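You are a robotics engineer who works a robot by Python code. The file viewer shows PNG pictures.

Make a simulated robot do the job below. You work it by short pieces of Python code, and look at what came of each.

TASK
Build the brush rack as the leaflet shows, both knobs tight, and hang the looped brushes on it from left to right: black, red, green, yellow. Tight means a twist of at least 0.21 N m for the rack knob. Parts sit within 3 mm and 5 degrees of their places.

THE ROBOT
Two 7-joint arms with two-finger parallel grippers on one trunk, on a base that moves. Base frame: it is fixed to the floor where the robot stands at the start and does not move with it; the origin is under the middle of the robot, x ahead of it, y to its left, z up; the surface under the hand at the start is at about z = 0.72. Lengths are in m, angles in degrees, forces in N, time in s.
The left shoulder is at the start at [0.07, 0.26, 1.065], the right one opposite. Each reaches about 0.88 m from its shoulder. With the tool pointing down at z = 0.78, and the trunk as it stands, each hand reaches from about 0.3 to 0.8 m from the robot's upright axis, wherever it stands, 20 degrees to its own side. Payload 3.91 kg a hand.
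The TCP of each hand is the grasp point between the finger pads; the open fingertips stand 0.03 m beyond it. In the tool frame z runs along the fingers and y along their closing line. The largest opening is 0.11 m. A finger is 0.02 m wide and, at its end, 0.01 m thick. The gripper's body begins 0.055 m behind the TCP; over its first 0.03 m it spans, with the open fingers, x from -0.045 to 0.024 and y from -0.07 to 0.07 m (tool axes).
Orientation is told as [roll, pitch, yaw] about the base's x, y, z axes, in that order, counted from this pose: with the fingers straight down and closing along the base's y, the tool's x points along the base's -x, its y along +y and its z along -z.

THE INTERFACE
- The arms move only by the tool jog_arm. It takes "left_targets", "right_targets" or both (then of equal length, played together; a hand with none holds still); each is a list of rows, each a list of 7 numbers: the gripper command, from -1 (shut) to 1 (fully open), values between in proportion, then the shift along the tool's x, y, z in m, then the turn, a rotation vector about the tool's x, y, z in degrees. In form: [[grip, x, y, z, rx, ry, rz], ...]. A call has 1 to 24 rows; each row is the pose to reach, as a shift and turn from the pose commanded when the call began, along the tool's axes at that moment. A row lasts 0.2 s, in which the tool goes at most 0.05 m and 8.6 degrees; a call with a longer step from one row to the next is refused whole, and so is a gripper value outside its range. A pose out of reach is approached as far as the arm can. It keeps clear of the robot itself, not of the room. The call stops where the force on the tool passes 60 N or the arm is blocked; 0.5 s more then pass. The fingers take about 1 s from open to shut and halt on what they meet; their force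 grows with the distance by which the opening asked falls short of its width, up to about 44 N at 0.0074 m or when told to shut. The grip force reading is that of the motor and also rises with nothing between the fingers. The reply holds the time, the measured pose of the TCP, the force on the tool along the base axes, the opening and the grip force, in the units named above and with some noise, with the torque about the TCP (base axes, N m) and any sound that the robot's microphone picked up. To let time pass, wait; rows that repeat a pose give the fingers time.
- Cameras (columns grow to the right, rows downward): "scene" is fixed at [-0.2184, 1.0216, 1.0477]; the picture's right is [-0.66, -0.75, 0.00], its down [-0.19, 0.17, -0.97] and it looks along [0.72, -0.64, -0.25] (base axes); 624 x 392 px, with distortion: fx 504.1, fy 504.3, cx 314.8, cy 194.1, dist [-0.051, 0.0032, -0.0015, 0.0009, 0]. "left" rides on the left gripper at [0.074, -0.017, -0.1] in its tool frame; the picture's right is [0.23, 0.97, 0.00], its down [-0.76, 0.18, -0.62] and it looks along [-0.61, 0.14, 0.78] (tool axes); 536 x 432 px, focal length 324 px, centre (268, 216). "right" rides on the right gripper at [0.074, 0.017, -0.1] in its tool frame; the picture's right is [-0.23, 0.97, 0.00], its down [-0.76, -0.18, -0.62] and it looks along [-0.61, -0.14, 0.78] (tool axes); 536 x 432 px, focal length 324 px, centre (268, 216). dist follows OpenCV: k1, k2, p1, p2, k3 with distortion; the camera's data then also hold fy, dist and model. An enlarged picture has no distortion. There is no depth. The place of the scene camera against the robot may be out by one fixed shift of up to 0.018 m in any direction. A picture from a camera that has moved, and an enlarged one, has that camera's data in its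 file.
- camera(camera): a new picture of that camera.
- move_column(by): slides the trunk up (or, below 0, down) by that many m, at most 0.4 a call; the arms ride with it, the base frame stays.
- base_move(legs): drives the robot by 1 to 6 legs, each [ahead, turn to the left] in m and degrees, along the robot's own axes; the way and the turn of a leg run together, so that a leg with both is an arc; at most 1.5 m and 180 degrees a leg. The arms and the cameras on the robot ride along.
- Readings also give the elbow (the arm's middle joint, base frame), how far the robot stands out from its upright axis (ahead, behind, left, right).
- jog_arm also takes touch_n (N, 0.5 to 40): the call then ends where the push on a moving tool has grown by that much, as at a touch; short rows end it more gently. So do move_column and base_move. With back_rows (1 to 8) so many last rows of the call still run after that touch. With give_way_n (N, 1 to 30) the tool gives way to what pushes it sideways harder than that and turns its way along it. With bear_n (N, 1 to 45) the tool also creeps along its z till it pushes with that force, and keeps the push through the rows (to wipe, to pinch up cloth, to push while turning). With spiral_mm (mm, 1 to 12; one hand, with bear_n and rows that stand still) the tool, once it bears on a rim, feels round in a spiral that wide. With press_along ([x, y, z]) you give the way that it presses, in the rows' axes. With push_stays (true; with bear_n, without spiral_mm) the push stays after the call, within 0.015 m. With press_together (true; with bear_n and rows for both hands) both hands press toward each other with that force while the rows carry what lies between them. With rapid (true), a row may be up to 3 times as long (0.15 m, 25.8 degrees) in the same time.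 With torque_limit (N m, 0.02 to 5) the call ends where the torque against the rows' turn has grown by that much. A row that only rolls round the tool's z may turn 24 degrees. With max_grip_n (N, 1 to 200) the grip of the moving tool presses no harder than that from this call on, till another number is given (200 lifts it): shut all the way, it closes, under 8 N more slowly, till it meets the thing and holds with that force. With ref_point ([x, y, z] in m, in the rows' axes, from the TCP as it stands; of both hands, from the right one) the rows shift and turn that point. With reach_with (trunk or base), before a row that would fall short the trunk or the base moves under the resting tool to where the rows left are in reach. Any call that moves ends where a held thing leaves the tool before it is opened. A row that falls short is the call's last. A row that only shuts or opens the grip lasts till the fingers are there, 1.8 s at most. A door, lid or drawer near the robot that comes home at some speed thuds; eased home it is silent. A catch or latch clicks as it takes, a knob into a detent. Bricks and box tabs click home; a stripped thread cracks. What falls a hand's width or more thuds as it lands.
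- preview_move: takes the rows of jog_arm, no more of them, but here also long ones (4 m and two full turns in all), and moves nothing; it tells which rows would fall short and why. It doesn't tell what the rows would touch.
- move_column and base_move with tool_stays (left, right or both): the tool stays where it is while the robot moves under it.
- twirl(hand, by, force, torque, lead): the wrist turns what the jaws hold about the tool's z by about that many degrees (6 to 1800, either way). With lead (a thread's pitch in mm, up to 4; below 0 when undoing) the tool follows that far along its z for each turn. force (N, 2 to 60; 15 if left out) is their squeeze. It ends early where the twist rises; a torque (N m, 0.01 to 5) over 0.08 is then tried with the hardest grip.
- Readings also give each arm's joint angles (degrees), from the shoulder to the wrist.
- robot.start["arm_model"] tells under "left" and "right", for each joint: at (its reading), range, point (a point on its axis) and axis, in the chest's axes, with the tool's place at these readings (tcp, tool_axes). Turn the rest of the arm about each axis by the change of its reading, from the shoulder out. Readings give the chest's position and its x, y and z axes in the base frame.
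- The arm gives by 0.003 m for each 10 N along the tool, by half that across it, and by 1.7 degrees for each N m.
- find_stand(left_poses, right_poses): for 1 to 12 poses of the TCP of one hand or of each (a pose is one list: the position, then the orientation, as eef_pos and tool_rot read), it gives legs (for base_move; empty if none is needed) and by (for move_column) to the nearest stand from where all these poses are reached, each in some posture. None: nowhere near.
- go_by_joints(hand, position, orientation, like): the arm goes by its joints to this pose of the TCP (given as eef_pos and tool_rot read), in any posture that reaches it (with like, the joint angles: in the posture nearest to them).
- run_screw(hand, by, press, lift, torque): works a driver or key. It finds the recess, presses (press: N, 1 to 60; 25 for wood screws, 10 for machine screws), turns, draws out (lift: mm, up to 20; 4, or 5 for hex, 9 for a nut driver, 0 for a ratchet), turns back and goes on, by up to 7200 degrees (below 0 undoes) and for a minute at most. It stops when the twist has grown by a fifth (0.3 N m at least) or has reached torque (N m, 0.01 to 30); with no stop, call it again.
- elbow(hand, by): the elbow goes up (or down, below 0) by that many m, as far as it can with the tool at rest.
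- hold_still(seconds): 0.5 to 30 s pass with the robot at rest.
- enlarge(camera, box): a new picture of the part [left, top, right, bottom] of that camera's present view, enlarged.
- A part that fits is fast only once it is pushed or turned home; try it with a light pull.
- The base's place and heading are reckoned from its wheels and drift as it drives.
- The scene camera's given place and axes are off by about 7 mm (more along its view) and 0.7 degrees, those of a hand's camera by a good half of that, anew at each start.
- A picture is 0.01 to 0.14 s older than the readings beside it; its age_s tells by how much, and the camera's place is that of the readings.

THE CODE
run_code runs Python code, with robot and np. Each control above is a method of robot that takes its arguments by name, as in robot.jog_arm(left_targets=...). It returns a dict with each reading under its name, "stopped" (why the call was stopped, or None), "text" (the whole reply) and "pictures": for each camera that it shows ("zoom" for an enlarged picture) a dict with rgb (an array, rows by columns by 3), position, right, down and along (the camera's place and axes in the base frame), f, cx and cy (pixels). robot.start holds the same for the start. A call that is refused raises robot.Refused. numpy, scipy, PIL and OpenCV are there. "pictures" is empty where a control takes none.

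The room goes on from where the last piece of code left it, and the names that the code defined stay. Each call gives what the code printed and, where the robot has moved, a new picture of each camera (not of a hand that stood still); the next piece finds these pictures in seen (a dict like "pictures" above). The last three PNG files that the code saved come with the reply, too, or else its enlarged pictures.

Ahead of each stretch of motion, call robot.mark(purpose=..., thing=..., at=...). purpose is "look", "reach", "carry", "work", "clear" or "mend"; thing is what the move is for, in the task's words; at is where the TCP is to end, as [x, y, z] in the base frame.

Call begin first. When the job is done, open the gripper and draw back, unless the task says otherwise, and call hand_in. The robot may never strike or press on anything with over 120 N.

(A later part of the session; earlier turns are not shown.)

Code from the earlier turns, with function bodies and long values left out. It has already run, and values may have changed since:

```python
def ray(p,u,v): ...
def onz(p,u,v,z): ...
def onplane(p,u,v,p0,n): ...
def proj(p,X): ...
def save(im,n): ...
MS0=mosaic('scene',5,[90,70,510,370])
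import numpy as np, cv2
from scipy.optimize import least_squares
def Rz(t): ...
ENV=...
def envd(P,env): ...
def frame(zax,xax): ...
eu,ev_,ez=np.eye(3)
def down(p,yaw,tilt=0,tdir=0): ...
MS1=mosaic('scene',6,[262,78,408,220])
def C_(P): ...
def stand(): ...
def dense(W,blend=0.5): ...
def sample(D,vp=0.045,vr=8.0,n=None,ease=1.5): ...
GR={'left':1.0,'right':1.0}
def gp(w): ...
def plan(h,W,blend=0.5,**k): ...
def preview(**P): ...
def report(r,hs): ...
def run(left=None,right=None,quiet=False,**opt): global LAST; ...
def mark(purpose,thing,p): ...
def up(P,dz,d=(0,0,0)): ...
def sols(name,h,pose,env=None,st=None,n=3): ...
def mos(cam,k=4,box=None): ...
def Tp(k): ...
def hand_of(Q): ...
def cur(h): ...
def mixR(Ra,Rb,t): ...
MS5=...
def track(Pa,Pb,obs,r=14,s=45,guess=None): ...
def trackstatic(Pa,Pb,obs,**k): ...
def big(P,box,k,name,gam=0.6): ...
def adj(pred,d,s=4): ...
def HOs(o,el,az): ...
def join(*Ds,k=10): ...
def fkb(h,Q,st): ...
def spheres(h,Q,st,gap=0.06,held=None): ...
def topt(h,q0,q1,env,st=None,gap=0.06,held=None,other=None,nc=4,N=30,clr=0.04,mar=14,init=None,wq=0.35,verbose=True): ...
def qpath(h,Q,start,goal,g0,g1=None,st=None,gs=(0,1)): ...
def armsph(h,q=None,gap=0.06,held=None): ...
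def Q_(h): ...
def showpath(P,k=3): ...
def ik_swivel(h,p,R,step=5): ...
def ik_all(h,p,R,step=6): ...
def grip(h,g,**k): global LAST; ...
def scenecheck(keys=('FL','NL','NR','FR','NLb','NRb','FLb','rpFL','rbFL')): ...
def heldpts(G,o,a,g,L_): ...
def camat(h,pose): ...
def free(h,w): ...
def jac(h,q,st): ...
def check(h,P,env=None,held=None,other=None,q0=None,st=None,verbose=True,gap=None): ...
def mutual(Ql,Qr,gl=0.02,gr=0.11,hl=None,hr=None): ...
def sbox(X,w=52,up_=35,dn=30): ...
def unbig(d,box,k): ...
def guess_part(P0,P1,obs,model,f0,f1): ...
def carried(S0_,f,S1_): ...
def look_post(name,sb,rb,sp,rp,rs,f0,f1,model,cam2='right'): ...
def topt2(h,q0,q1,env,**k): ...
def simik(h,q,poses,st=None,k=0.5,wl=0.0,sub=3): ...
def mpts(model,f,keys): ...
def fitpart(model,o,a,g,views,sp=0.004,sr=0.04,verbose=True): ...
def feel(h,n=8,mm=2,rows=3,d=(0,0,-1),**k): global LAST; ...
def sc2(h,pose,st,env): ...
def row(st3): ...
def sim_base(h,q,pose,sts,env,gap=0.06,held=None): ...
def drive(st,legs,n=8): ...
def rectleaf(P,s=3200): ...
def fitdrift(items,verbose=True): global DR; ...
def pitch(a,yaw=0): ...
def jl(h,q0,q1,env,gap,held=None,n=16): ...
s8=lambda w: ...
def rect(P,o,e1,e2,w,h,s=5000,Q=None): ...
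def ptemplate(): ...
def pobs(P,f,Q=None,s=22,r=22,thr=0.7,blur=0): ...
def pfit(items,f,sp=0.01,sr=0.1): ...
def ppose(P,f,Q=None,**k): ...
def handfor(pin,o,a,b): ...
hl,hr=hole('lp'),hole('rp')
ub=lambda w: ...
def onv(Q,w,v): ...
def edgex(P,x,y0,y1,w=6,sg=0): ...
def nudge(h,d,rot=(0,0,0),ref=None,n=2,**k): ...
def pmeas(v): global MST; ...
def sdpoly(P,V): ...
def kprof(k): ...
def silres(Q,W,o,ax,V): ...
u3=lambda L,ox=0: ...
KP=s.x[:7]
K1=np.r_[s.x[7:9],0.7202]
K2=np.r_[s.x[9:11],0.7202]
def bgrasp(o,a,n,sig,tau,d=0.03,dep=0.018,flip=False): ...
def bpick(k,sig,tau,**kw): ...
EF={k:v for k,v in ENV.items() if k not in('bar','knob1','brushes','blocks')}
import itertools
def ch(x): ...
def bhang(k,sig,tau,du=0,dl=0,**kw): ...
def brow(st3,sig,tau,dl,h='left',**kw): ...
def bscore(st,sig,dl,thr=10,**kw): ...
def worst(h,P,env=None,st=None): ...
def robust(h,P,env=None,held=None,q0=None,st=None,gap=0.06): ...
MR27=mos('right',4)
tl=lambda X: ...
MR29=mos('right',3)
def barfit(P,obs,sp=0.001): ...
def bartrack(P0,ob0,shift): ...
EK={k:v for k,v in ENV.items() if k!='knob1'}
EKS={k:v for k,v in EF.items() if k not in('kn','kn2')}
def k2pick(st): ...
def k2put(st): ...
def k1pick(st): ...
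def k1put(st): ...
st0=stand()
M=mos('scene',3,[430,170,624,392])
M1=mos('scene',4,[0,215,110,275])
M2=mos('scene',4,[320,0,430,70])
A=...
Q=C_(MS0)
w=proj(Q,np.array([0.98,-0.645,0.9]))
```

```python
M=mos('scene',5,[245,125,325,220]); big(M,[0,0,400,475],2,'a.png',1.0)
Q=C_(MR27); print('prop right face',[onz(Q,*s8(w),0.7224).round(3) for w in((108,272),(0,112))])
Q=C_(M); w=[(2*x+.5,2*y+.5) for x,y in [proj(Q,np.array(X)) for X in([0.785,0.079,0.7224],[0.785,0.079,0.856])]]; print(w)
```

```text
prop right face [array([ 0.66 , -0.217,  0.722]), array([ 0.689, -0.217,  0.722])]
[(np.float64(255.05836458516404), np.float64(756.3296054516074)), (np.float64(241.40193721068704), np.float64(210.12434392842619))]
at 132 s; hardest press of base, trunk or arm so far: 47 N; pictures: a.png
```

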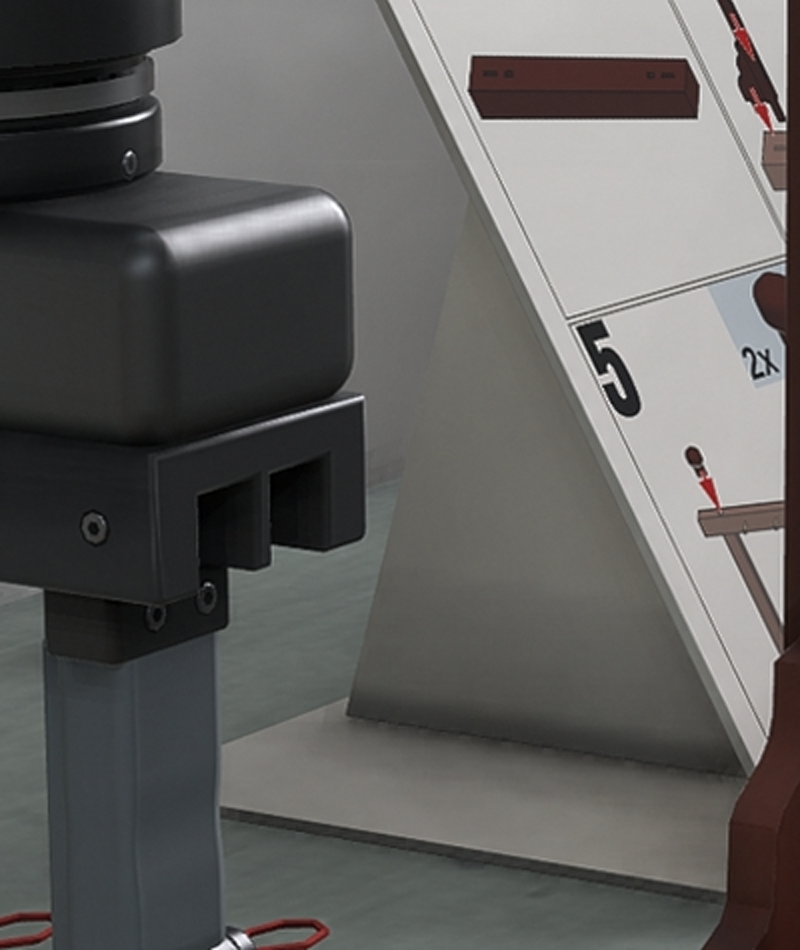

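```python
Q=C_(M); X=onz(Q,*ub((346,715)),0.7224); X2=onv(Q,ub((470,195)),X[1]); print(X.round(3),X2.round(3))
d=(X2-X); d/=np.linalg.norm(d); nrm=np.array([d[2],0,-d[0]])
for E_ in(ENV,EF,EK,EKS):
    E_['wall']=([1.062,0,1],[0.1,2,2],None); E_['prop']=(list(X+d*0.11-nrm*0.025+[0,-0.091-X[1],0]),[0.025,0.13,0.115],np.c_[nrm,ev_,d])
st0=stand()
for a,t_ in((0.17,8),(0.18,5),(0.19,0),(0.19,8),(0.21,0)):
    st=drive(st0,[[a,t_]])[-1]; print(a,t_,np.round(st,3))
    for y in(0,15):
        for z in(0.759,1.08): sols('  k2 y%d z%.2f'%(y,z),'right',down([*K2[:2],z],y),EF,st,2)
```

```text
[0.789 0.036 0.722] [0.749 0.036 0.857]
0.17 8 [ 0.241  0.015 23.494  0.27 ]
  k2 y0 z0.76    hand 0.028 [68, 14, -124, 44, -46, 10, 154] 18 | [70, -10, 133, 46, 42, 13, -116] 13 | 
  k2 y0 z1.08    hand 0.031 [100, 31, -108, 85, -78, 10, 168] 4 | [116, -18, 143, 91, 46, 24, -137] 4 | 
  k2 y15 z0.76   hand 0.020 [69, 14, -127, 45, -44, 11, 142] 19 | [70, -10, 133, 46, 42, 13, -131] 13 | 
  k2 y15 z1.08   hand 0.020 [108, 28, -123, 88, -66, 16, 157] 15 | [116, -18, 143, 91, 46, 24, -152] 4 | 
0.18 5 [ 0.252  0.014 20.494  0.27 ]
  k2 y0 z0.76    hand 0.028 [67, 10, -125, 42, -47, 10, 153] 18 | [71, -13, 137, 46, 38, 16, -119] 10 | 
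  k2 y0 z1.08    hand 0.031 [100, 26, -107, 84, -79, 10, 168] 4 | 
  k2 y15 z0.76   hand 0.020 [68, 10, -128, 43, -45, 12, 141] 19 | [70, -13, 135, 45, 39, 16, -133] 10 | 
  k2 y15 z1.08   hand 0.020 [106, 24, -120, 86, -68, 16, 157] 15 | 
0.19 0 [ 0.264  0.009 15.494  0.27 ]
  k2 y0 z0.76    hand 0.028 [67, 1, -130, 33, -47, 16, 153] 17 | [49, 4, -41, 24, -55, -50, 90] 9 | 
  k2 y0 z1.08    hand 0.031 [100, 18, -107, 79, -78, 12, 166] 6 | 
  k2 y15 z0.76   hand 0.020 [66, 1, -129, 33, -48, 16, 137] 18 | [49, 4, -41, 24, -55, -50, 75] 9 | 
  k2 y15 z1.08   hand 0.020 [105, 16, -119, 82, -67, 18, 156] 16 | 
0.19 8 [ 0.26   0.022 23.494  0.27 ]
  k2 y0 z0.76    hand 0.028 [68, 18, -124, 53, -46, 5, 157] 14 | [72, -13, 136, 55, 38, 10, -122] 10 | 
  k2 y0 z1.08    hand 0.031 [118, -19, 144, 97, 44, 22, -140] 3 | 
  k2 y15 z0.76   hand 0.020 [71, 16, -131, 55, -41, 8, 147] 16 | [72, -13, 136, 55, 38, 10, -137] 10 | 
  k2 y15 z1.08   hand 0.020 [106, 31, -117, 93, -71, 12, 159] 13 | [118, -19, 144, 97, 44, 22, -155] 3 | 
0.21 0 [ 0.283  0.015 15.494  0.27 ]
  k2 y0 z0.76    hand 0.028 [68, 5, -125, 44, -48, 8, 155] 16 | [72, -19, 142, 50, 32, 17, -124] 4 | 
  k2 y0 z1.08    hand 0.031 
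  k2 y15 z0.76   hand 0.020 [69, 5, -129, 45, -46, 10, 143] 18 | [72, -19, 142, 50, 32, 17, -139] 4 | 
  k2 y15 z1.08   hand 0.020 [105, 19, -117, 88, -69, 15, 159] 13 |
at 132 s; hardest press of base, trunk or arm so far: 47 N; pictures: none, as the robot has not moved
```

```python
S=dict(robot.camera(camera='scene')['pictures']['scene']); S['cam']='scene'; Q=C_(S)
for st,ws in(((0.138,-0.041,-16.3),((581,300),(571,380),(598,165))),((0.0793,-0.0419,15.5),((623,238),(600,390),(610,320)))):
    for w in ws:
        o,d=ray(Q,*w); Rm=Rz(-np.radians(st[2])); o2=Rm@(o-[st[0],st[1],0]); d2=Rm@d
        print(st,w,[(round(float(y),2),round(float(o2[0]+d2[0]*(y-o2[1])/d2[1]),3),round(float(o2[2]+d2[2]*(y-o2[1])/d2[1]),2)) for y in(0.12,0,-0.12)])
```

```text
(0.138, -0.041, -16.3) (581, 300) [(0.12, -0.08, 0.64), (0.0, -0.043, 0.59), (-0.12, -0.006, 0.53)]
(0.138, -0.041, -16.3) (571, 380) [(0.12, -0.085, 0.48), (0.0, -0.048, 0.4), (-0.12, -0.012, 0.32)]
(0.138, -0.041, -16.3) (598, 165) [(0.12, -0.075, 0.88), (0.0, -0.038, 0.86), (-0.12, -0.0, 0.84)]
(0.0793, -0.0419, 15.5) (623, 238) [(0.12, -0.002, 0.76), (0.0, -0.04, 0.72), (-0.12, -0.078, 0.68)]
(0.0793, -0.0419, 15.5) (600, 390) [(0.12, -0.008, 0.46), (0.0, -0.047, 0.38), (-0.12, -0.086, 0.3)]
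(0.0793, -0.0419, 15.5) (610, 320) [(0.12, -0.003, 0.6), (0.0, -0.042, 0.54), (-0.12, -0.08, 0.49)]
at 132 s; hardest press of base, trunk or arm so far: 47 N; pictures: none, as the robot has not moved
```

```python
LEG=[[0.175,7]]; st0=stand(); sts=drive(st0,LEG); st1=sts[-1]; print(np.round(st1,3))
top=down([0.852,-0.005,1.085],42); Gw=carried((np.array([st1[0],st1[1],0]),Rz(np.radians(st1[2]))),(top[0],top[1][:,0],top[1][:,2]),(np.array([st0[0],st0[1],0]),Rz(np.radians(st0[2])))); Gw=(Gw[0],frame(Gw[2],Gw[1])); print(Gw[0])
p,R=cur('right'); g1=gp(0.042)
Pr=sample(dense([(p,R,g1),(p+[0,0,0.065],R,g1),(Gw[0]+[-0.05,0.04,0.02],mixR(R,Gw[1],0.7),gp(0.048)),(*Gw,gp(0.05))],[(0.55,0.4),(0.5,0.5)]))
Q,d,m=check('right',Pr,other=armsph('left',gap=0.05)); robust('right',Pr); showpath(Pr,2); preview(right=Pr)
qR=simik('right',Q_('right'),Pr,None,0.05,0,sub=2)[-1]
print('ride',[round((envd(spheres('right',qR[None],s,0.05)[0][0],ENV)-spheres('right',qR[None],s,0.05)[1]).min(),3) for s in sts])
ql=sim_base('left',Q_('left'),cur('left'),sts,ENV,0.05)
Pd=sample(dense([(*top,gp(0.05)),(*down([0.872,-0.005,0.98],18),gp(0.05)),(*down([*K2[:2],0.84],4),gp(0.05))]),vp=0.04); Q,_,_=check('right',Pd,q0=qR,st=st1); robust('right',Pd,q0=qR,st=st1)
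```

```text
[ 0.246  0.015 22.494  0.27 ]
[ 0.6796 -0.1356  1.085 ]
check right rows 11 end q [ 107.   30. -117.   96.  -70.   12.  136.] margin 13 (j2)
   arm [245, 278, 287, 284, 282, 284, 288, 269, 248, 239, 236]
   hand [80, 114, 126, 124, 118, 116, 120, 132, 146, 157, 156]
   fing [0, 29, 39, 42, 38, 47, 67, 90, 105, 88, 82]
   other [263, 267, 301, 339, 378, 418, 459, 499, 536, 562, 568]
   k 0.05 arm min 0.235 end [ 106.   30. -116.   96.  -71.   12.  136.] margin [62. 13. 31. 39. 13. 98. 36.]
   k 0.5 arm min 0.236 end [ 107.   30. -117.   96.  -70.   12.  136.] margin [61. 13. 30. 39. 14. 99. 36.]
   k 1.5 arm min 0.236 end [ 106.   30. -116.   96.  -71.   12.  136.] margin [60. 13. 30. 38. 13. 99. 36.]
[0.507 0.135 1.062] z [-0.01 -0.   -1.  ] x [ 0. -1.  0.] -0.24
[0.53  0.092 1.108] z [-0. -0. -1.] x [-0.12 -0.99  0.  ] -0.22
[0.568 0.02  1.109] z [-0. -0. -1.] x [-0.33 -0.94  0.  ] -0.18
[ 0.608 -0.051  1.105] z [-0. -0. -1.] x [-0.53 -0.85  0.  ] -0.15
[ 0.652 -0.113  1.096] z [-0. -0. -1.] x [-0.72 -0.7   0.  ] -0.11
[ 0.68  -0.136  1.085] z [-0.  0. -1.] x [-0.82 -0.57 -0.  ] -0.09
[ 0.68  -0.136  1.085] z [-0.  0. -1.] x [-0.82 -0.57 -0.  ] -0.09
preview: every row is in reach
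ride [np.float64(0.071), np.float64(0.066), np.float64(0.068), np.float64(0.066), np.float64(0.069), np.float64(0.076), np.float64(0.06), np.float64(0.039)]
left end q [ 45.  48. -65.  94. -80. -30.  14.] arm clr [193, 197, 200, 199, 199, 198, 198, 198] err 0.0 margin 2
check right rows 8 end q [  74.   22. -110.   61.  -60.   -1.  150.] margin 14 (j5)
   arm [76, 66, 56, 48, 41, 35, 31, 29]
   hand [38, 35, 32, 30, 29, 19, 22, 27]
   fing [77, 74, 72, 69, 68, 66, 65, 64]
   k 0.05 arm min 0.034 end [  77.   21. -118.   63.  -55.    3.  154.] margin [ 65.  44.  29.  49.  14. 104.  18.]
   k 0.5 arm min 0.029 end [  74.   22. -110.   61.  -60.   -1.  150.] margin [ 65.  45.  31.  49.  14. 104.  20.]
   k 1.5 arm min 0.023 end [  70.   23. -101.   59.  -65.   -6.  145.] margin [ 65.  46.  31.  49.  13. 104.  22.]
at 132 s; hardest press of base, trunk or arm so far: 47 N; pictures: scene
```

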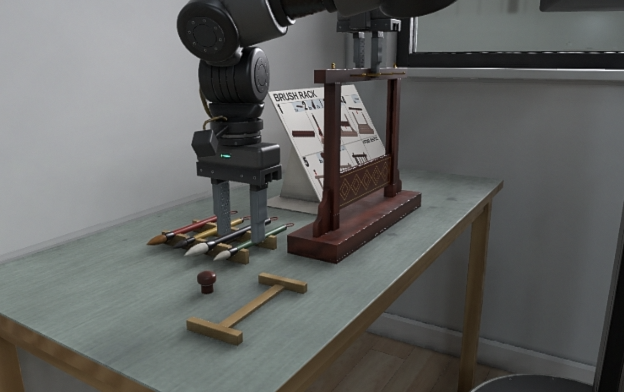

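```python
top=down([0.81,-0.01,1.085],42); Gw=carried((np.array([st1[0],st1[1],0]),Rz(np.radians(st1[2]))),(top[0],top[1][:,0],top[1][:,2]),(np.array([st0[0],st0[1],0]),Rz(np.radians(st0[2])))); Gw=(Gw[0],frame(Gw[2],Gw[1])); print(Gw[0])
Pr=sample(dense([(p,R,g1),(p+[0,0,0.07],R,g1),(*Gw,gp(0.05))],[(0.5,0.35)]))
Q,d,m=check('right',Pr); assert d[1:,:3].min()>0.02 and m>8
mark('clear','top bar',Gw[0]); grip('right',g1); r=run(right=Pr)
MLa=mos('left',4); MSB4=mos('scene',6,[296,25,426,105])
if r['stopped'] is None:
    mark('reach','far knob',top[0])
    r=robot.base_move(legs=LEG,tool_stays='left'); LAST=r; EP=3; report(r,['left','right']); print(np.round(stand(),4))
    MLb=mos('left',4); MRb=mos('right',4)
    save(np.vstack([cv2.resize(P['rgb'],None,fx=.5,fy=.5) for P in(MLb,MRb)]),'a.png')
```

```text
[ 0.6373 -0.1354  1.085 ]
check right rows 10 end q [ 107.   31. -115.  107.  -70.    9.  144.] margin 13 (j2)
   arm [245, 280, 288, 282, 277, 275, 278, 264, 234, 224]
   hand [81, 117, 127, 122, 113, 107, 107, 118, 131, 136]
   fing [0, 32, 40, 40, 33, 37, 55, 74, 101, 111]
right T [0.5066 0.1344 1.0478] z [-0.005 -0.003 -1.   ] x [ 0.003 -1.     0.003] F [ 0.  -0.5 -0.4] Tq [ 0.02  0.03 -0.02] gap 0.0422 gf 0.0 q [102.4, -10.4, -112.6, 89.8, -65.1, 12.5, 115.8]
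clock 132.5 stopped None ["right joints allow a turn about the tool's z of: [60.0, -180.0]", 'hardest press of base, trunk or arm so far: 47 N', 'stops so far: 1']
right T [ 0.6383 -0.1365  1.0835] z [ 0.001  0.004 -1.   ] x [-0.82  -0.572 -0.003] F [ 0.1 -0.4  1.1] Tq [-0.06 -0.02 -0.01] gap 0.0503 gf 0.1 q [106.2, 31.9, -113.8, 106.4, -71.5, 8.9, 143.7]
clock 135.1 stopped None ["right joints allow a turn about the tool's z of: [30.0, -320.0]", 'hardest press of base, trunk or arm so far: 47 N', 'stops so far: 1']
left T [0.5188 0.5156 0.8418] z [ 0.     0.008 -1.   ] x [0.005 1.    0.008] F [-0.8  0.4  0.1] Tq [-0.01 -0.03 -0.02] gap 0.0503 gf 0.2 q [41.5, 46.4, -58.5, 93.1, -84.1, -31.9, 13.4]
right T [ 0.813  -0.0125  1.0827] z [-0.002  0.005 -1.   ] x [-0.745 -0.667 -0.002] F [ 0.5 -0.6 -0.1] Tq [-0.02 -0.01  0.01] gap 0.0503 gf 0.0 q [106.1, 32.0, -113.6, 106.4, -71.7, 9.0, 143.4]
clock 139.5 stopped None ['hardest press of base, trunk or arm so far: 47 N', 'stops so far: 1']
[ 0.2479  0.0161 22.2331  0.269 ]
at 139 s; hardest press of base, trunk or arm so far: 47 N; pictures: scene, right, left, a.png
```

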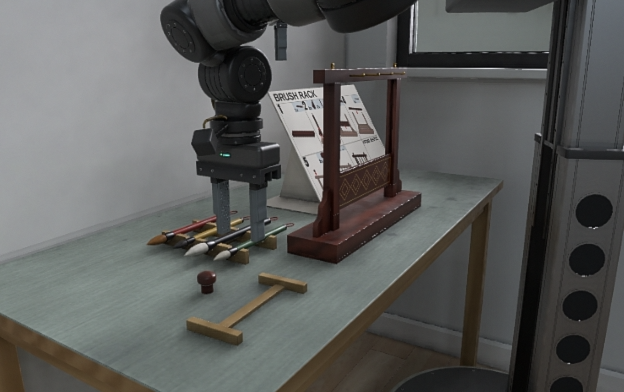

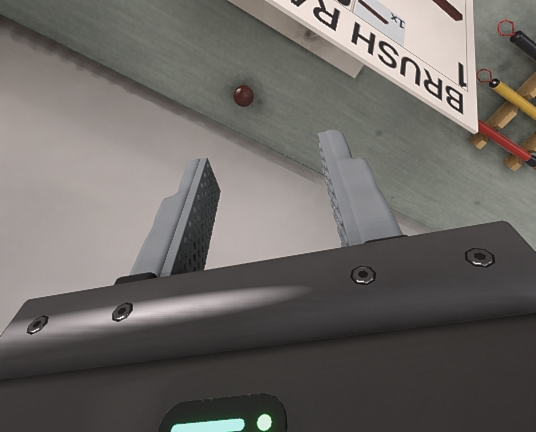

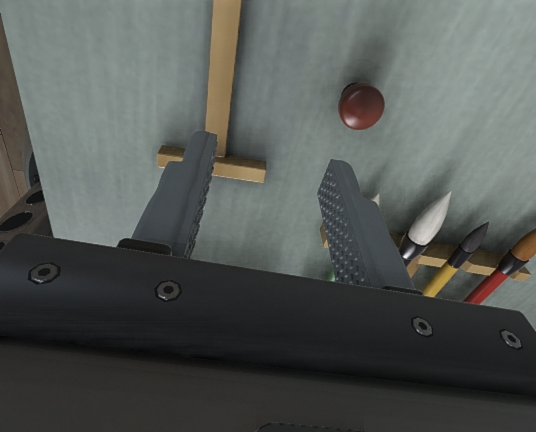

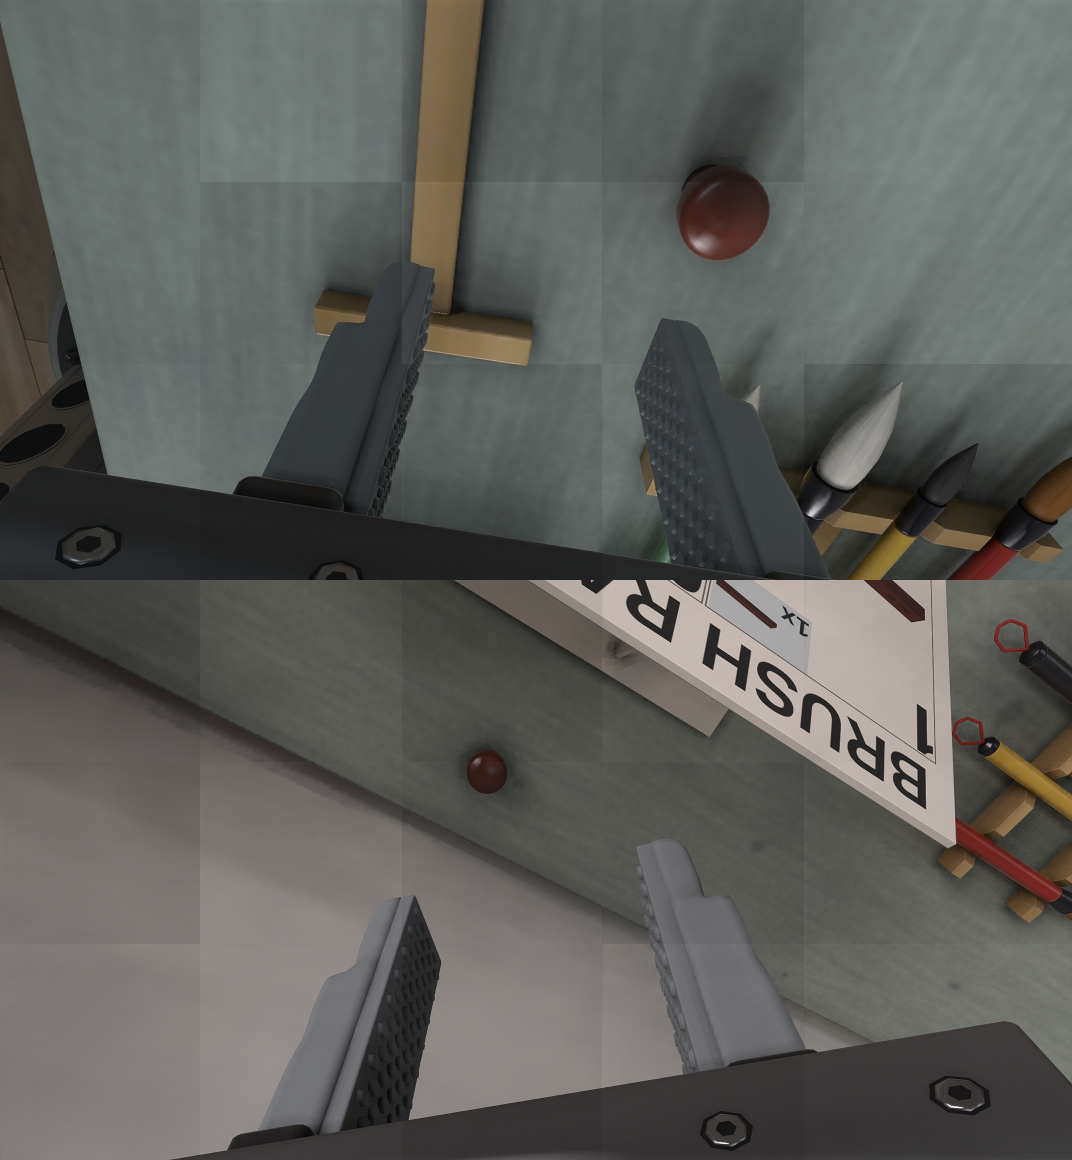

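```python
Qa=C_(MLa); pts={'a':(1062,726),'b':(640,668),'c':(905,625),'d':(1808,765),'e':(1958,888),'f':(1524,770),'g':(1655,985),'h':(1450,430)}
zs={'a':0.732,'b':0.732,'c':0.725,'d':0.742,'e':0.739,'f':0.74,'g':0.745,'h':0.745}; X={k:onz(Qa,*v,zs[k]) for k,v in pts.items()}
t=track(MLa,MLb,pts,r=20,s=30); print(list(t))
big(MRb,[880,250,1480,450],3,'a.png')
itR=(MRb,[Tp('lfFoot'),K2+[0,0,0.021]],[(1419,314),(974,384)])
fitdrift([(MLb,[X[k] for k in t],[t[k] for k in t]),itR])
Q=C_(MRb); print('K2',onz(Q,974,384,0.741).round(4),'foot',onz(Q,1419,314,0.7224).round(4),'edge',[onz(Q,*w,0.7202).round(3) for w in((10,62),(820,480),(1740,920))])
Qs0=C_(MLa if 0 else MS0); print('leaflet top corner',onplane(Q,1900,537,[0,0.1185,0],ev_).round(3))
def knobmask(P,c,r):
    I=P['rgb'].astype(float); y,x=np.mgrid[:I.shape[0],:I.shape[1]]; red=(I[...,0]-I[...,1])/(I[...,0]+I[...,1]+8); return red
def knobfit(P,o,n=24,Q=None,ax=ez):
    """fit the knob's place on the table from its outline against the greenish top"""
    Q=Q or C_(P); I=cv2.GaussianBlur(P['rgb'].astype(np.float32),(0,0),1.0); red=(I[...,0]-I[...,1])/(I[...,0]+I[...,1]+8); V=kprof(KP)
    c=proj(Q,o+ax*0.021); rad=P['f']*0.0137/np.linalg.norm(o-Q['position']); W=[]
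    for a in np.linspace(0,2*np.pi,n,endpoint=False):
        rr=np.linspace(0.5*rad,1.9*rad,120); pts=(c+rr[:,None]*[np.cos(a),np.sin(a)]).astype(np.float32); v=cv2.remap(red,pts[None,:,0],pts[None,:,1],cv2.INTER_LINEAR)[0]
        out=np.median(v[-15:]); i=np.where(v>out+0.05)[0]
        if len(i) and i.max()<110: W.append(pts[i.max()])
    s=least_squares(lambda x: silres(Q,W,o+[x[0],x[1],0],ax,V)*1e4,[0.0001,0.0001],x_scale=0.001,loss='cauchy',f_scale=3,diff_step=1e-2); print('knob',(o+[*s.x,0]).round(4),'n',len(W),'med res mm',(np.median(np.abs(s.fun))/10).round(2)); return o+[*s.x,0]
k1=knobfit(MLb,K1); k2=knobfit(MRb,K2)
```

```text
['a', 'b', 'c', 'd', 'e', 'f', 'g', 'h']
left n 8 rms 1.63 max 5.5 noise [ 0.3  0.2  0.4  0.1 -0.2 -1. ]
right n 2 rms 2.51 max 4.5 noise [ 0.5 -0.5  0.4  0.6  0.5  0.4]
drift [-1.6238 -3.2133 19.1595] sd [0.86 0.86 1.24] stand [ 0.2449  0.0161 22.4084  0.269 ]
K2 [ 0.8864 -0.0063  0.741 ] foot [0.798  0.1192 0.7224] edge [array([ 0.947, -0.309,  0.72 ]), array([ 0.952, -0.039,  0.72 ]), array([0.945, 0.426, 0.72 ])]
leaflet top corner [0.758 0.118 0.985]
knob [0.5705 0.5305 0.7202] n 24 med res mm 0.08
knob [ 0.8864 -0.0064  0.7202] n 24 med res mm 0.1
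at 139 s; hardest press of base, trunk or arm so far: 47 N; pictures: a.png
```

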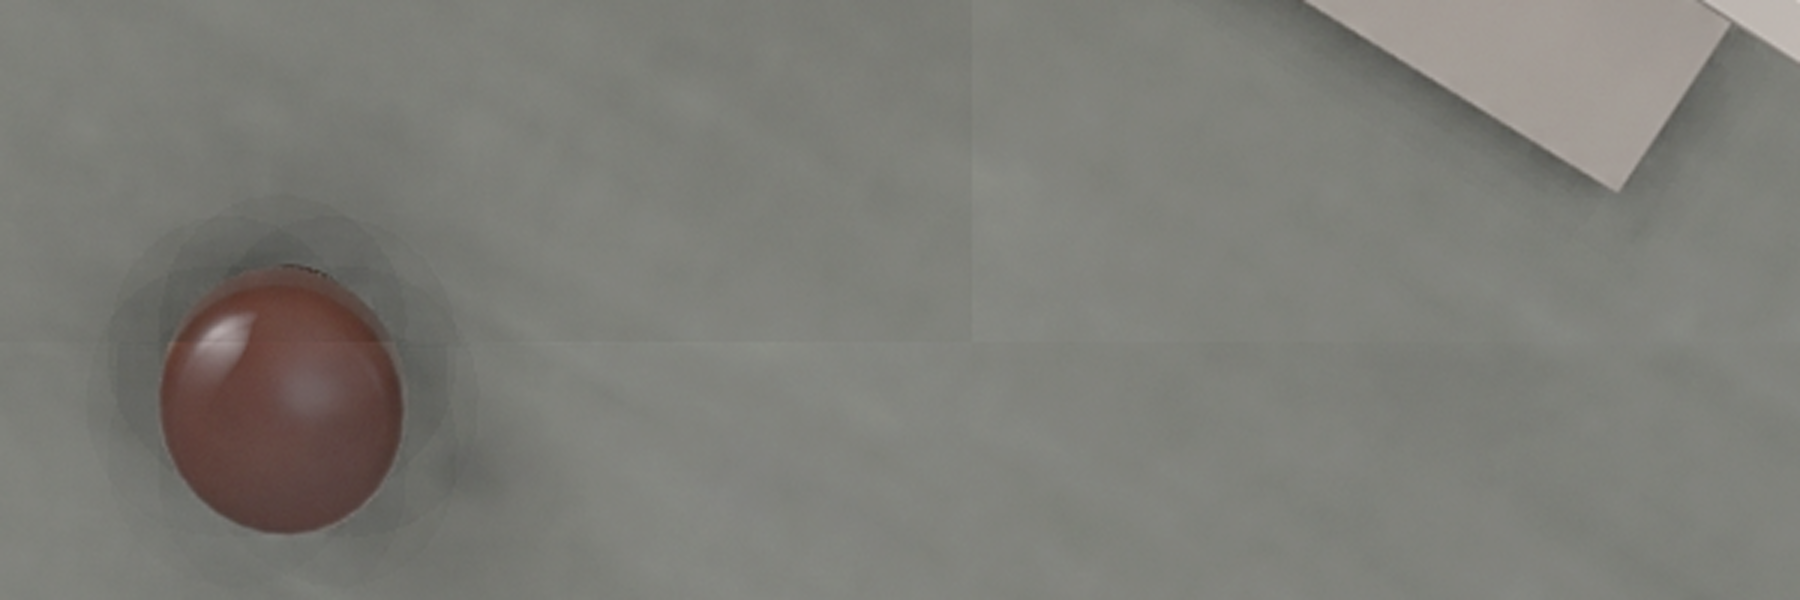

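```python
M=mos('scene',3,[130,0,430,260]); Q=C_(M); I=(255*(M['rgb']/255)**0.55).astype(np.uint8).copy()
for h,col in(('left',(0,255,0)),('right',(255,255,0))):
    P_,r_=armsph(h,gap=0.05)
    for X,rr in zip(P_,r_):
        w=proj(Q,X); cv2.circle(I,(int(w[0]),int(w[1])),int(M['f']*rr/((X-Q['position'])@Q['along'])),col,1)
save(cv2.resize(I,None,fx=1.5,fy=1.5),'a.png')
for E_ in(ENV,EF,EK,EKS): E_['leaflet']=([0.683,-0.091,0.853],[0.004,0.213,0.151],E_['leaflet'][2])
g5=gp(0.05)
GR2=down(k2+[0,0,0.075],4); GL1=down(k1+[0,0,0.075],-90)
Pr=plan('right',[(*down([0.872,-0.006,1.0],20),g5),(*down(k2+[0,0,0.16],6),g5),(*GR2,g5)],vp=0.035); Q,_,_=check('right',Pr); robust('right',Pr)
check('right',sample(dense([(*GR2,g5),(*down(k2+[0,0,0.037],4),g5)])),q0=Q[-1])
Pl=plan('left',[(*up(GL1,0.035),g5),(*GL1,g5)],vp=0.03); check('left',Pl,EK); preview(left=Pl+[Pl[-1]]*(len(Pr)-len(Pl)),right=Pr)
```

```text
check right rows 11 end q [  68.   19. -108.   50.  -57.   -1.  143.] margin 13 (j5)
   arm [109, 90, 71, 55, 45, 38, 33, 29, 28, 28, 28]
   hand [75, 60, 45, 34, 28, 26, 23, 16, 25, 25, 25]
   fing [67, 63, 71, 74, 67, 64, 63, 62, 62, 55, 44]
   k 0.05 arm min 0.033 end [  71.   18. -119.   53.  -52.    5.  150.] margin [ 65.  41.  28.  40.  13. 107.  18.]
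   k 0.5 arm min 0.028 end [  68.   19. -108.   50.  -57.   -1.  143.] margin [ 65.  42.  32.  40.  13. 107.  20.]
   k 1.5 arm min 0.021 end [ 64.  19. -97.  47. -62.  -8. 136.] margin [ 65.  42.  32.  39.  13. 107.  22.]
check right rows 3 end q [  63.   14. -106.   37.  -56.    1.  135.] margin 27 (j5)
   arm [27, 29, 29]
   hand [25, 25, 25]
   fing [36, 15, 6]
check left rows 5 end q [ 51.  39. -76.  73. -69. -24.   3.] margin 5 (j5)
   arm [198, 203, 209, 206, 204]
   hand [149, 144, 135, 113, 105]
   fing [70, 61, 53, 36, 30]
preview: every row is in reach
at 139 s; hardest press of base, trunk or arm so far: 47 N; pictures: scene, a.png
```

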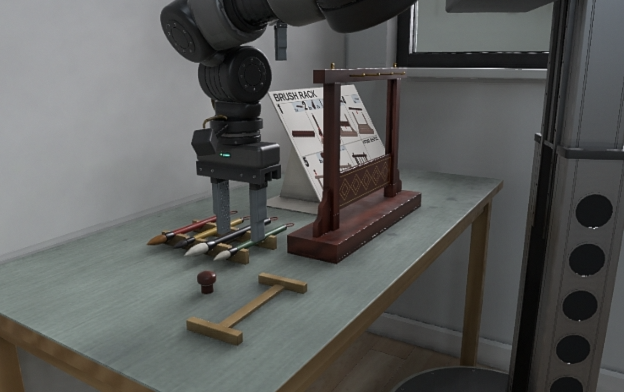

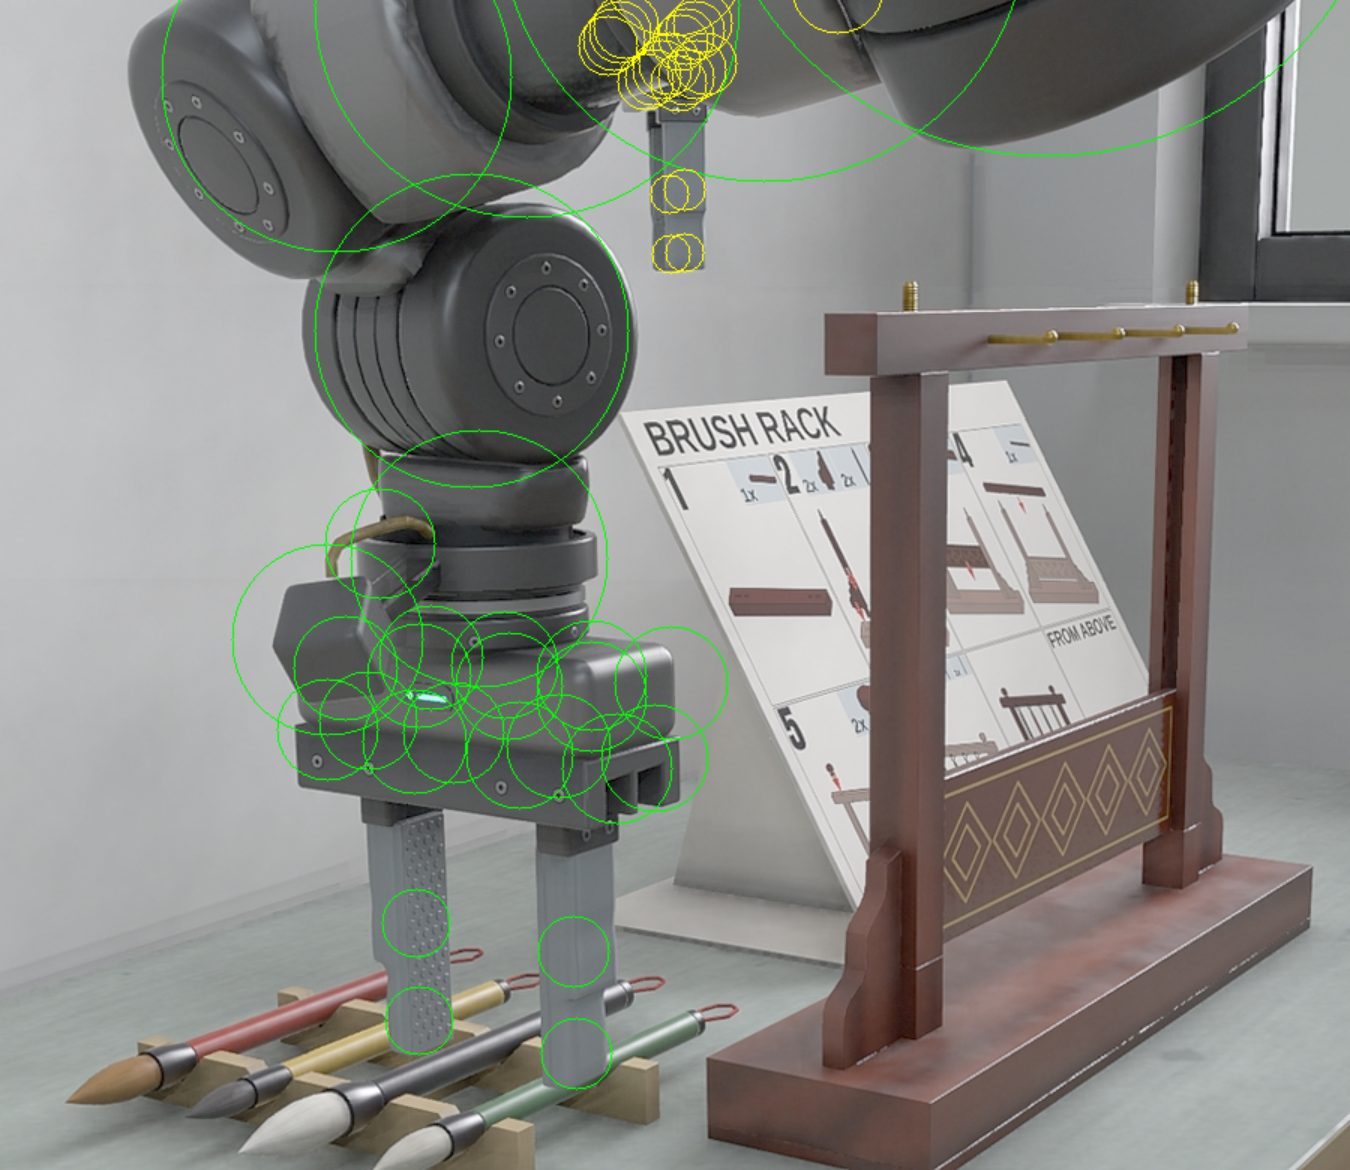

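```python
Pl=plan('left',[(*up(GL1,0.035),g5),(*GL1,g5)],vp=0.03,n=len(Pr))
mark('reach','knobs',k2+[0,0,0.037]); r=run(left=Pl,right=Pr)
ML30=mos('left',3); MR30=mos('right',3); k1=knobfit(ML30,k1); k2=knobfit(MR30,k2)
save(np.vstack([cv2.resize(P['rgb'],None,fx=.6,fy=.6) for P in(ML30,MR30)]),'a.png')
```

```text
left T [0.5706 0.5291 0.7958] z [ 0.003 -0.001 -1.   ] x [ 0.002  1.    -0.001] F [-1.   0.2  0.4] Tq [0.   0.01 0.01] gap 0.0503 gf 0.1 q [51.8, 39.7, -77.6, 73.4, -67.8, -23.1, 3.4]
right T [ 0.886  -0.0074  0.7951] z [-0.004 -0.002 -1.   ] x [-0.998 -0.067  0.004] F [0.7 0.1 0.1] Tq [-0.01  0.02  0.01] gap 0.0503 gf 0.0 q [71.2, 17.5, -118.9, 52.2, -52.0, 5.2, 149.7]
clock 142.1 stopped None ["left joints allow a turn about the tool's z of: [200.0, -180.0]", "right joints allow a turn about the tool's z of: [300.0, -340.0]", 'hardest press of base, trunk or arm so far: 47 N', 'stops so far: 1']
knob [0.571  0.5298 0.7202] n 24 med res mm 0.11
knob [ 0.8857 -0.0047  0.7202] n 24 med res mm 0.06
at 142 s; hardest press of base, trunk or arm so far: 47 N; pictures: scene, right, left, a.png
```

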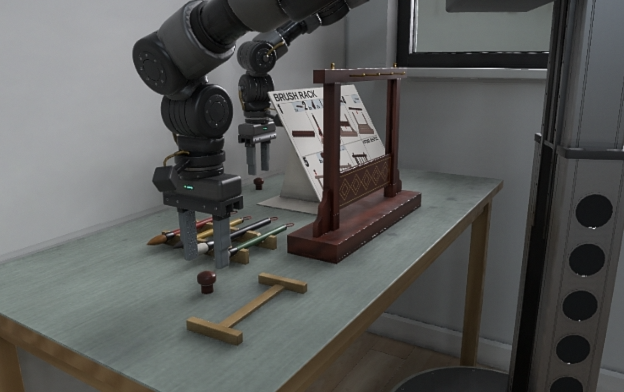

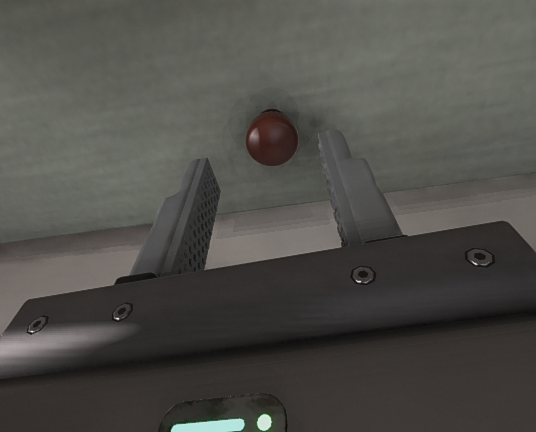

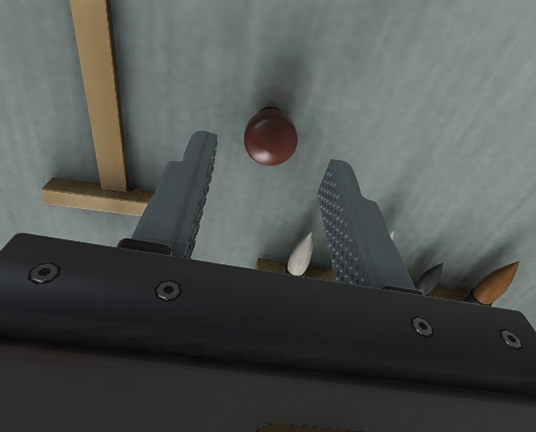

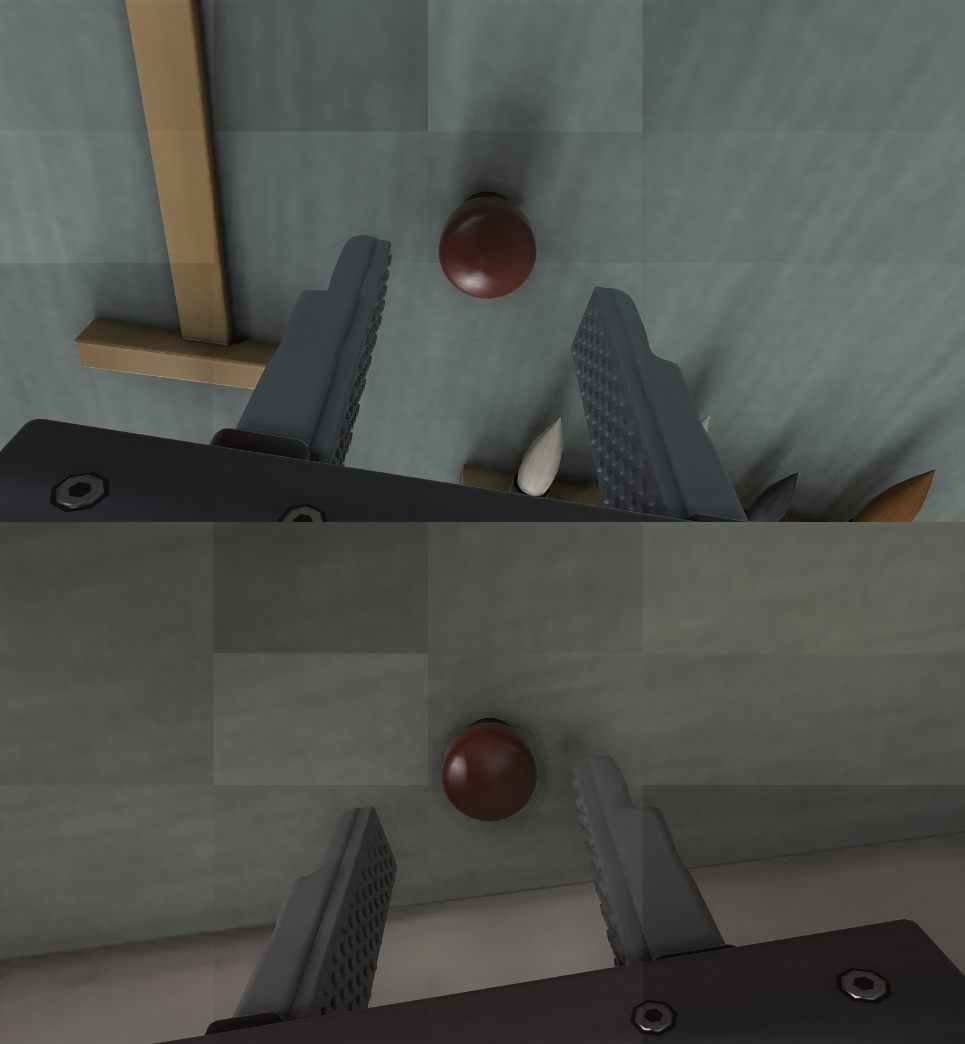

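```python
def intl(P,X): p,R=hand_of(C_(P)); return R.T@(X-p)
def rel(h,t): p,R=cur(h); return p+R@np.array(t),R
tl_,tr_=intl(ML30,k1),intl(MR30,k2); print((tl_*1000).round(1),(tr_*1000).round(1))
g4=gp(0.040)
Pl=plan('left',[(*rel('left',tl_-[0,0,0.037]),g4)],vp=0.018); Pr=plan('right',[(*rel('right',tr_-[0,0,0.037]),g4)],vp=0.018)
r=run(left=Pl,right=Pr)
ML31=mos('left',3); MR31=mos('right',3); k1=knobfit(ML31,k1); k2=knobfit(MR31,k2); tl_,tr_=intl(ML31,k1),intl(MR31,k2); print((tl_*1000).round(1),(tr_*1000).round(1))
save(np.vstack([cv2.resize(P['rgb'],None,fx=.6,fy=.6) for P in(ML31,MR31)]),'a.png')
```

```text
[ 1.2 -0.1 76.3] [ 0.1  3.  75. ]
left T [0.5694 0.5307 0.7555] z [ 0.001 -0.003 -1.   ] x [ 0.002  1.    -0.003] F [ 0.4 -0.1 -0.3] Tq [ 0.    0.05 -0.01] gap 0.0402 gf 0.0 q [49.3, 36.8, -79.0, 65.5, -61.9, -21.9, -2.5]
right T [ 0.8861 -0.0039  0.7573] z [-0.002 -0.002 -1.   ] x [-0.998 -0.067  0.002] F [-0.6  0.3  0.4] Tq [-0.05  0.    0.02] gap 0.0394 gf 0.0 q [66.2, 12.7, -120.2, 40.6, -49.1, 8.7, 146.0]
clock 143.6 stopped None ["left joints allow a turn about the tool's z of: [200.0, -360.0]", "right joints allow a turn about the tool's z of: [300.0, -340.0]", 'hardest press of base, trunk or arm so far: 47 N', 'stops so far: 1']
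knob [0.5702 0.5318 0.7202] n 24 med res mm 0.21
knob [ 0.8862 -0.005   0.7202] n 24 med res mm 0.1
[ 0.8  0.2 35.2] [-0.  -1.8 36.9]
at 144 s; hardest press of base, trunk or arm so far: 47 N; pictures: scene, right, left, a.png
```

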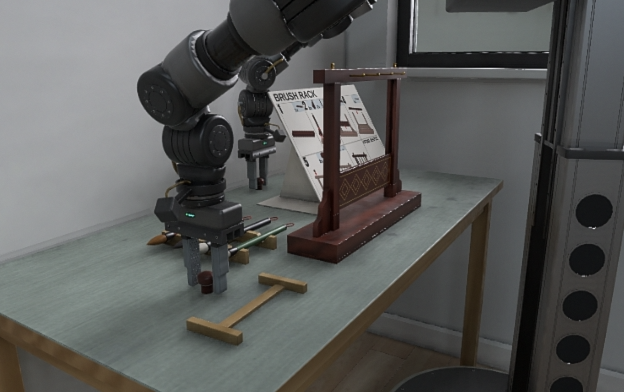

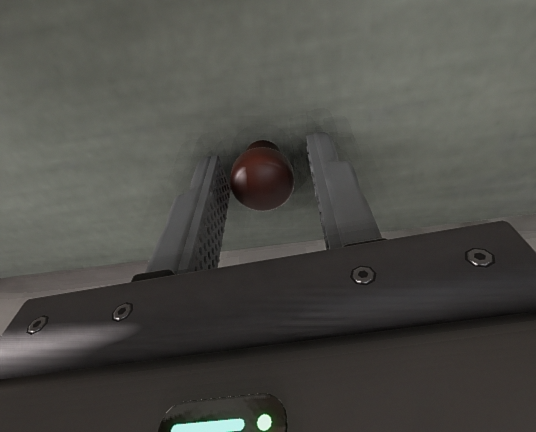

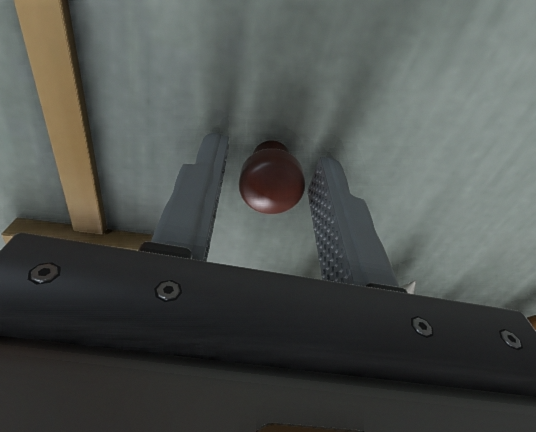

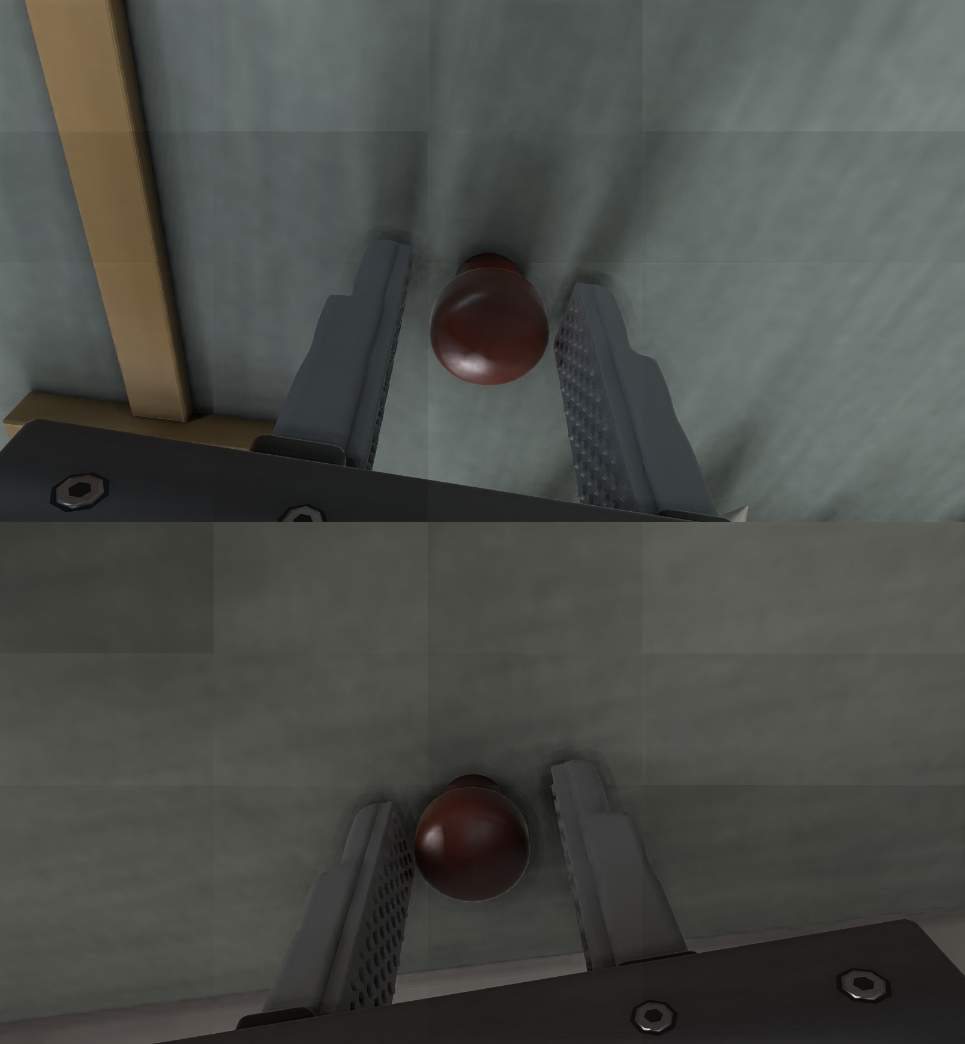

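```python
g3=gp(0.035)
r=robot.jog_arm(left_targets=[[g3,0.0006,0,0,0,0,0],[-1,0.0006,0,0,0,0,0]],right_targets=[[g3,0,-0.0013,0,0,0,0],[-1,0,-0.0013,0,0,0,0]]); LAST=r; GR['left']=GR['right']=-1; report(r,['left','right'])
ML32=mos('left',5,[200,110,340,240]); MR32=mos('right',5,[196,110,336,240])
save(np.hstack([(255*(P['rgb']/255)**0.6).astype(np.uint8) for P in(ML32,MR32)]),'a.png')
```

```text
left T [0.5693 0.5324 0.7552] z [ 0.002 -0.002 -1.   ] x [ 0.001  1.    -0.002] F [0.  0.8 0.2] Tq [-0.01  0.    0.01] gap 0.026 gf 44.5 q [49.3, 36.9, -79.0, 65.4, -61.9, -21.8, -2.7]
right T [ 0.8858 -0.004   0.7573] z [-0.002 -0.    -1.   ] x [-0.998 -0.068  0.002] F [-0.7 -0.3  1. ] Tq [0. 0. 0.] gap 0.0259 gf 44.5 q [66.2, 12.9, -120.1, 40.9, -49.1, 8.6, 146.0]
clock 144.3 stopped None ["left joints allow a turn about the tool's z of: [200.0, -360.0]", "right joints allow a turn about the tool's z of: [300.0, -340.0]", 'hardest press of base, trunk or arm so far: 47 N', 'stops so far: 1']
at 144 s; hardest press of base, trunk or arm so far: 47 N; pictures: scene, right, left, a.png
```

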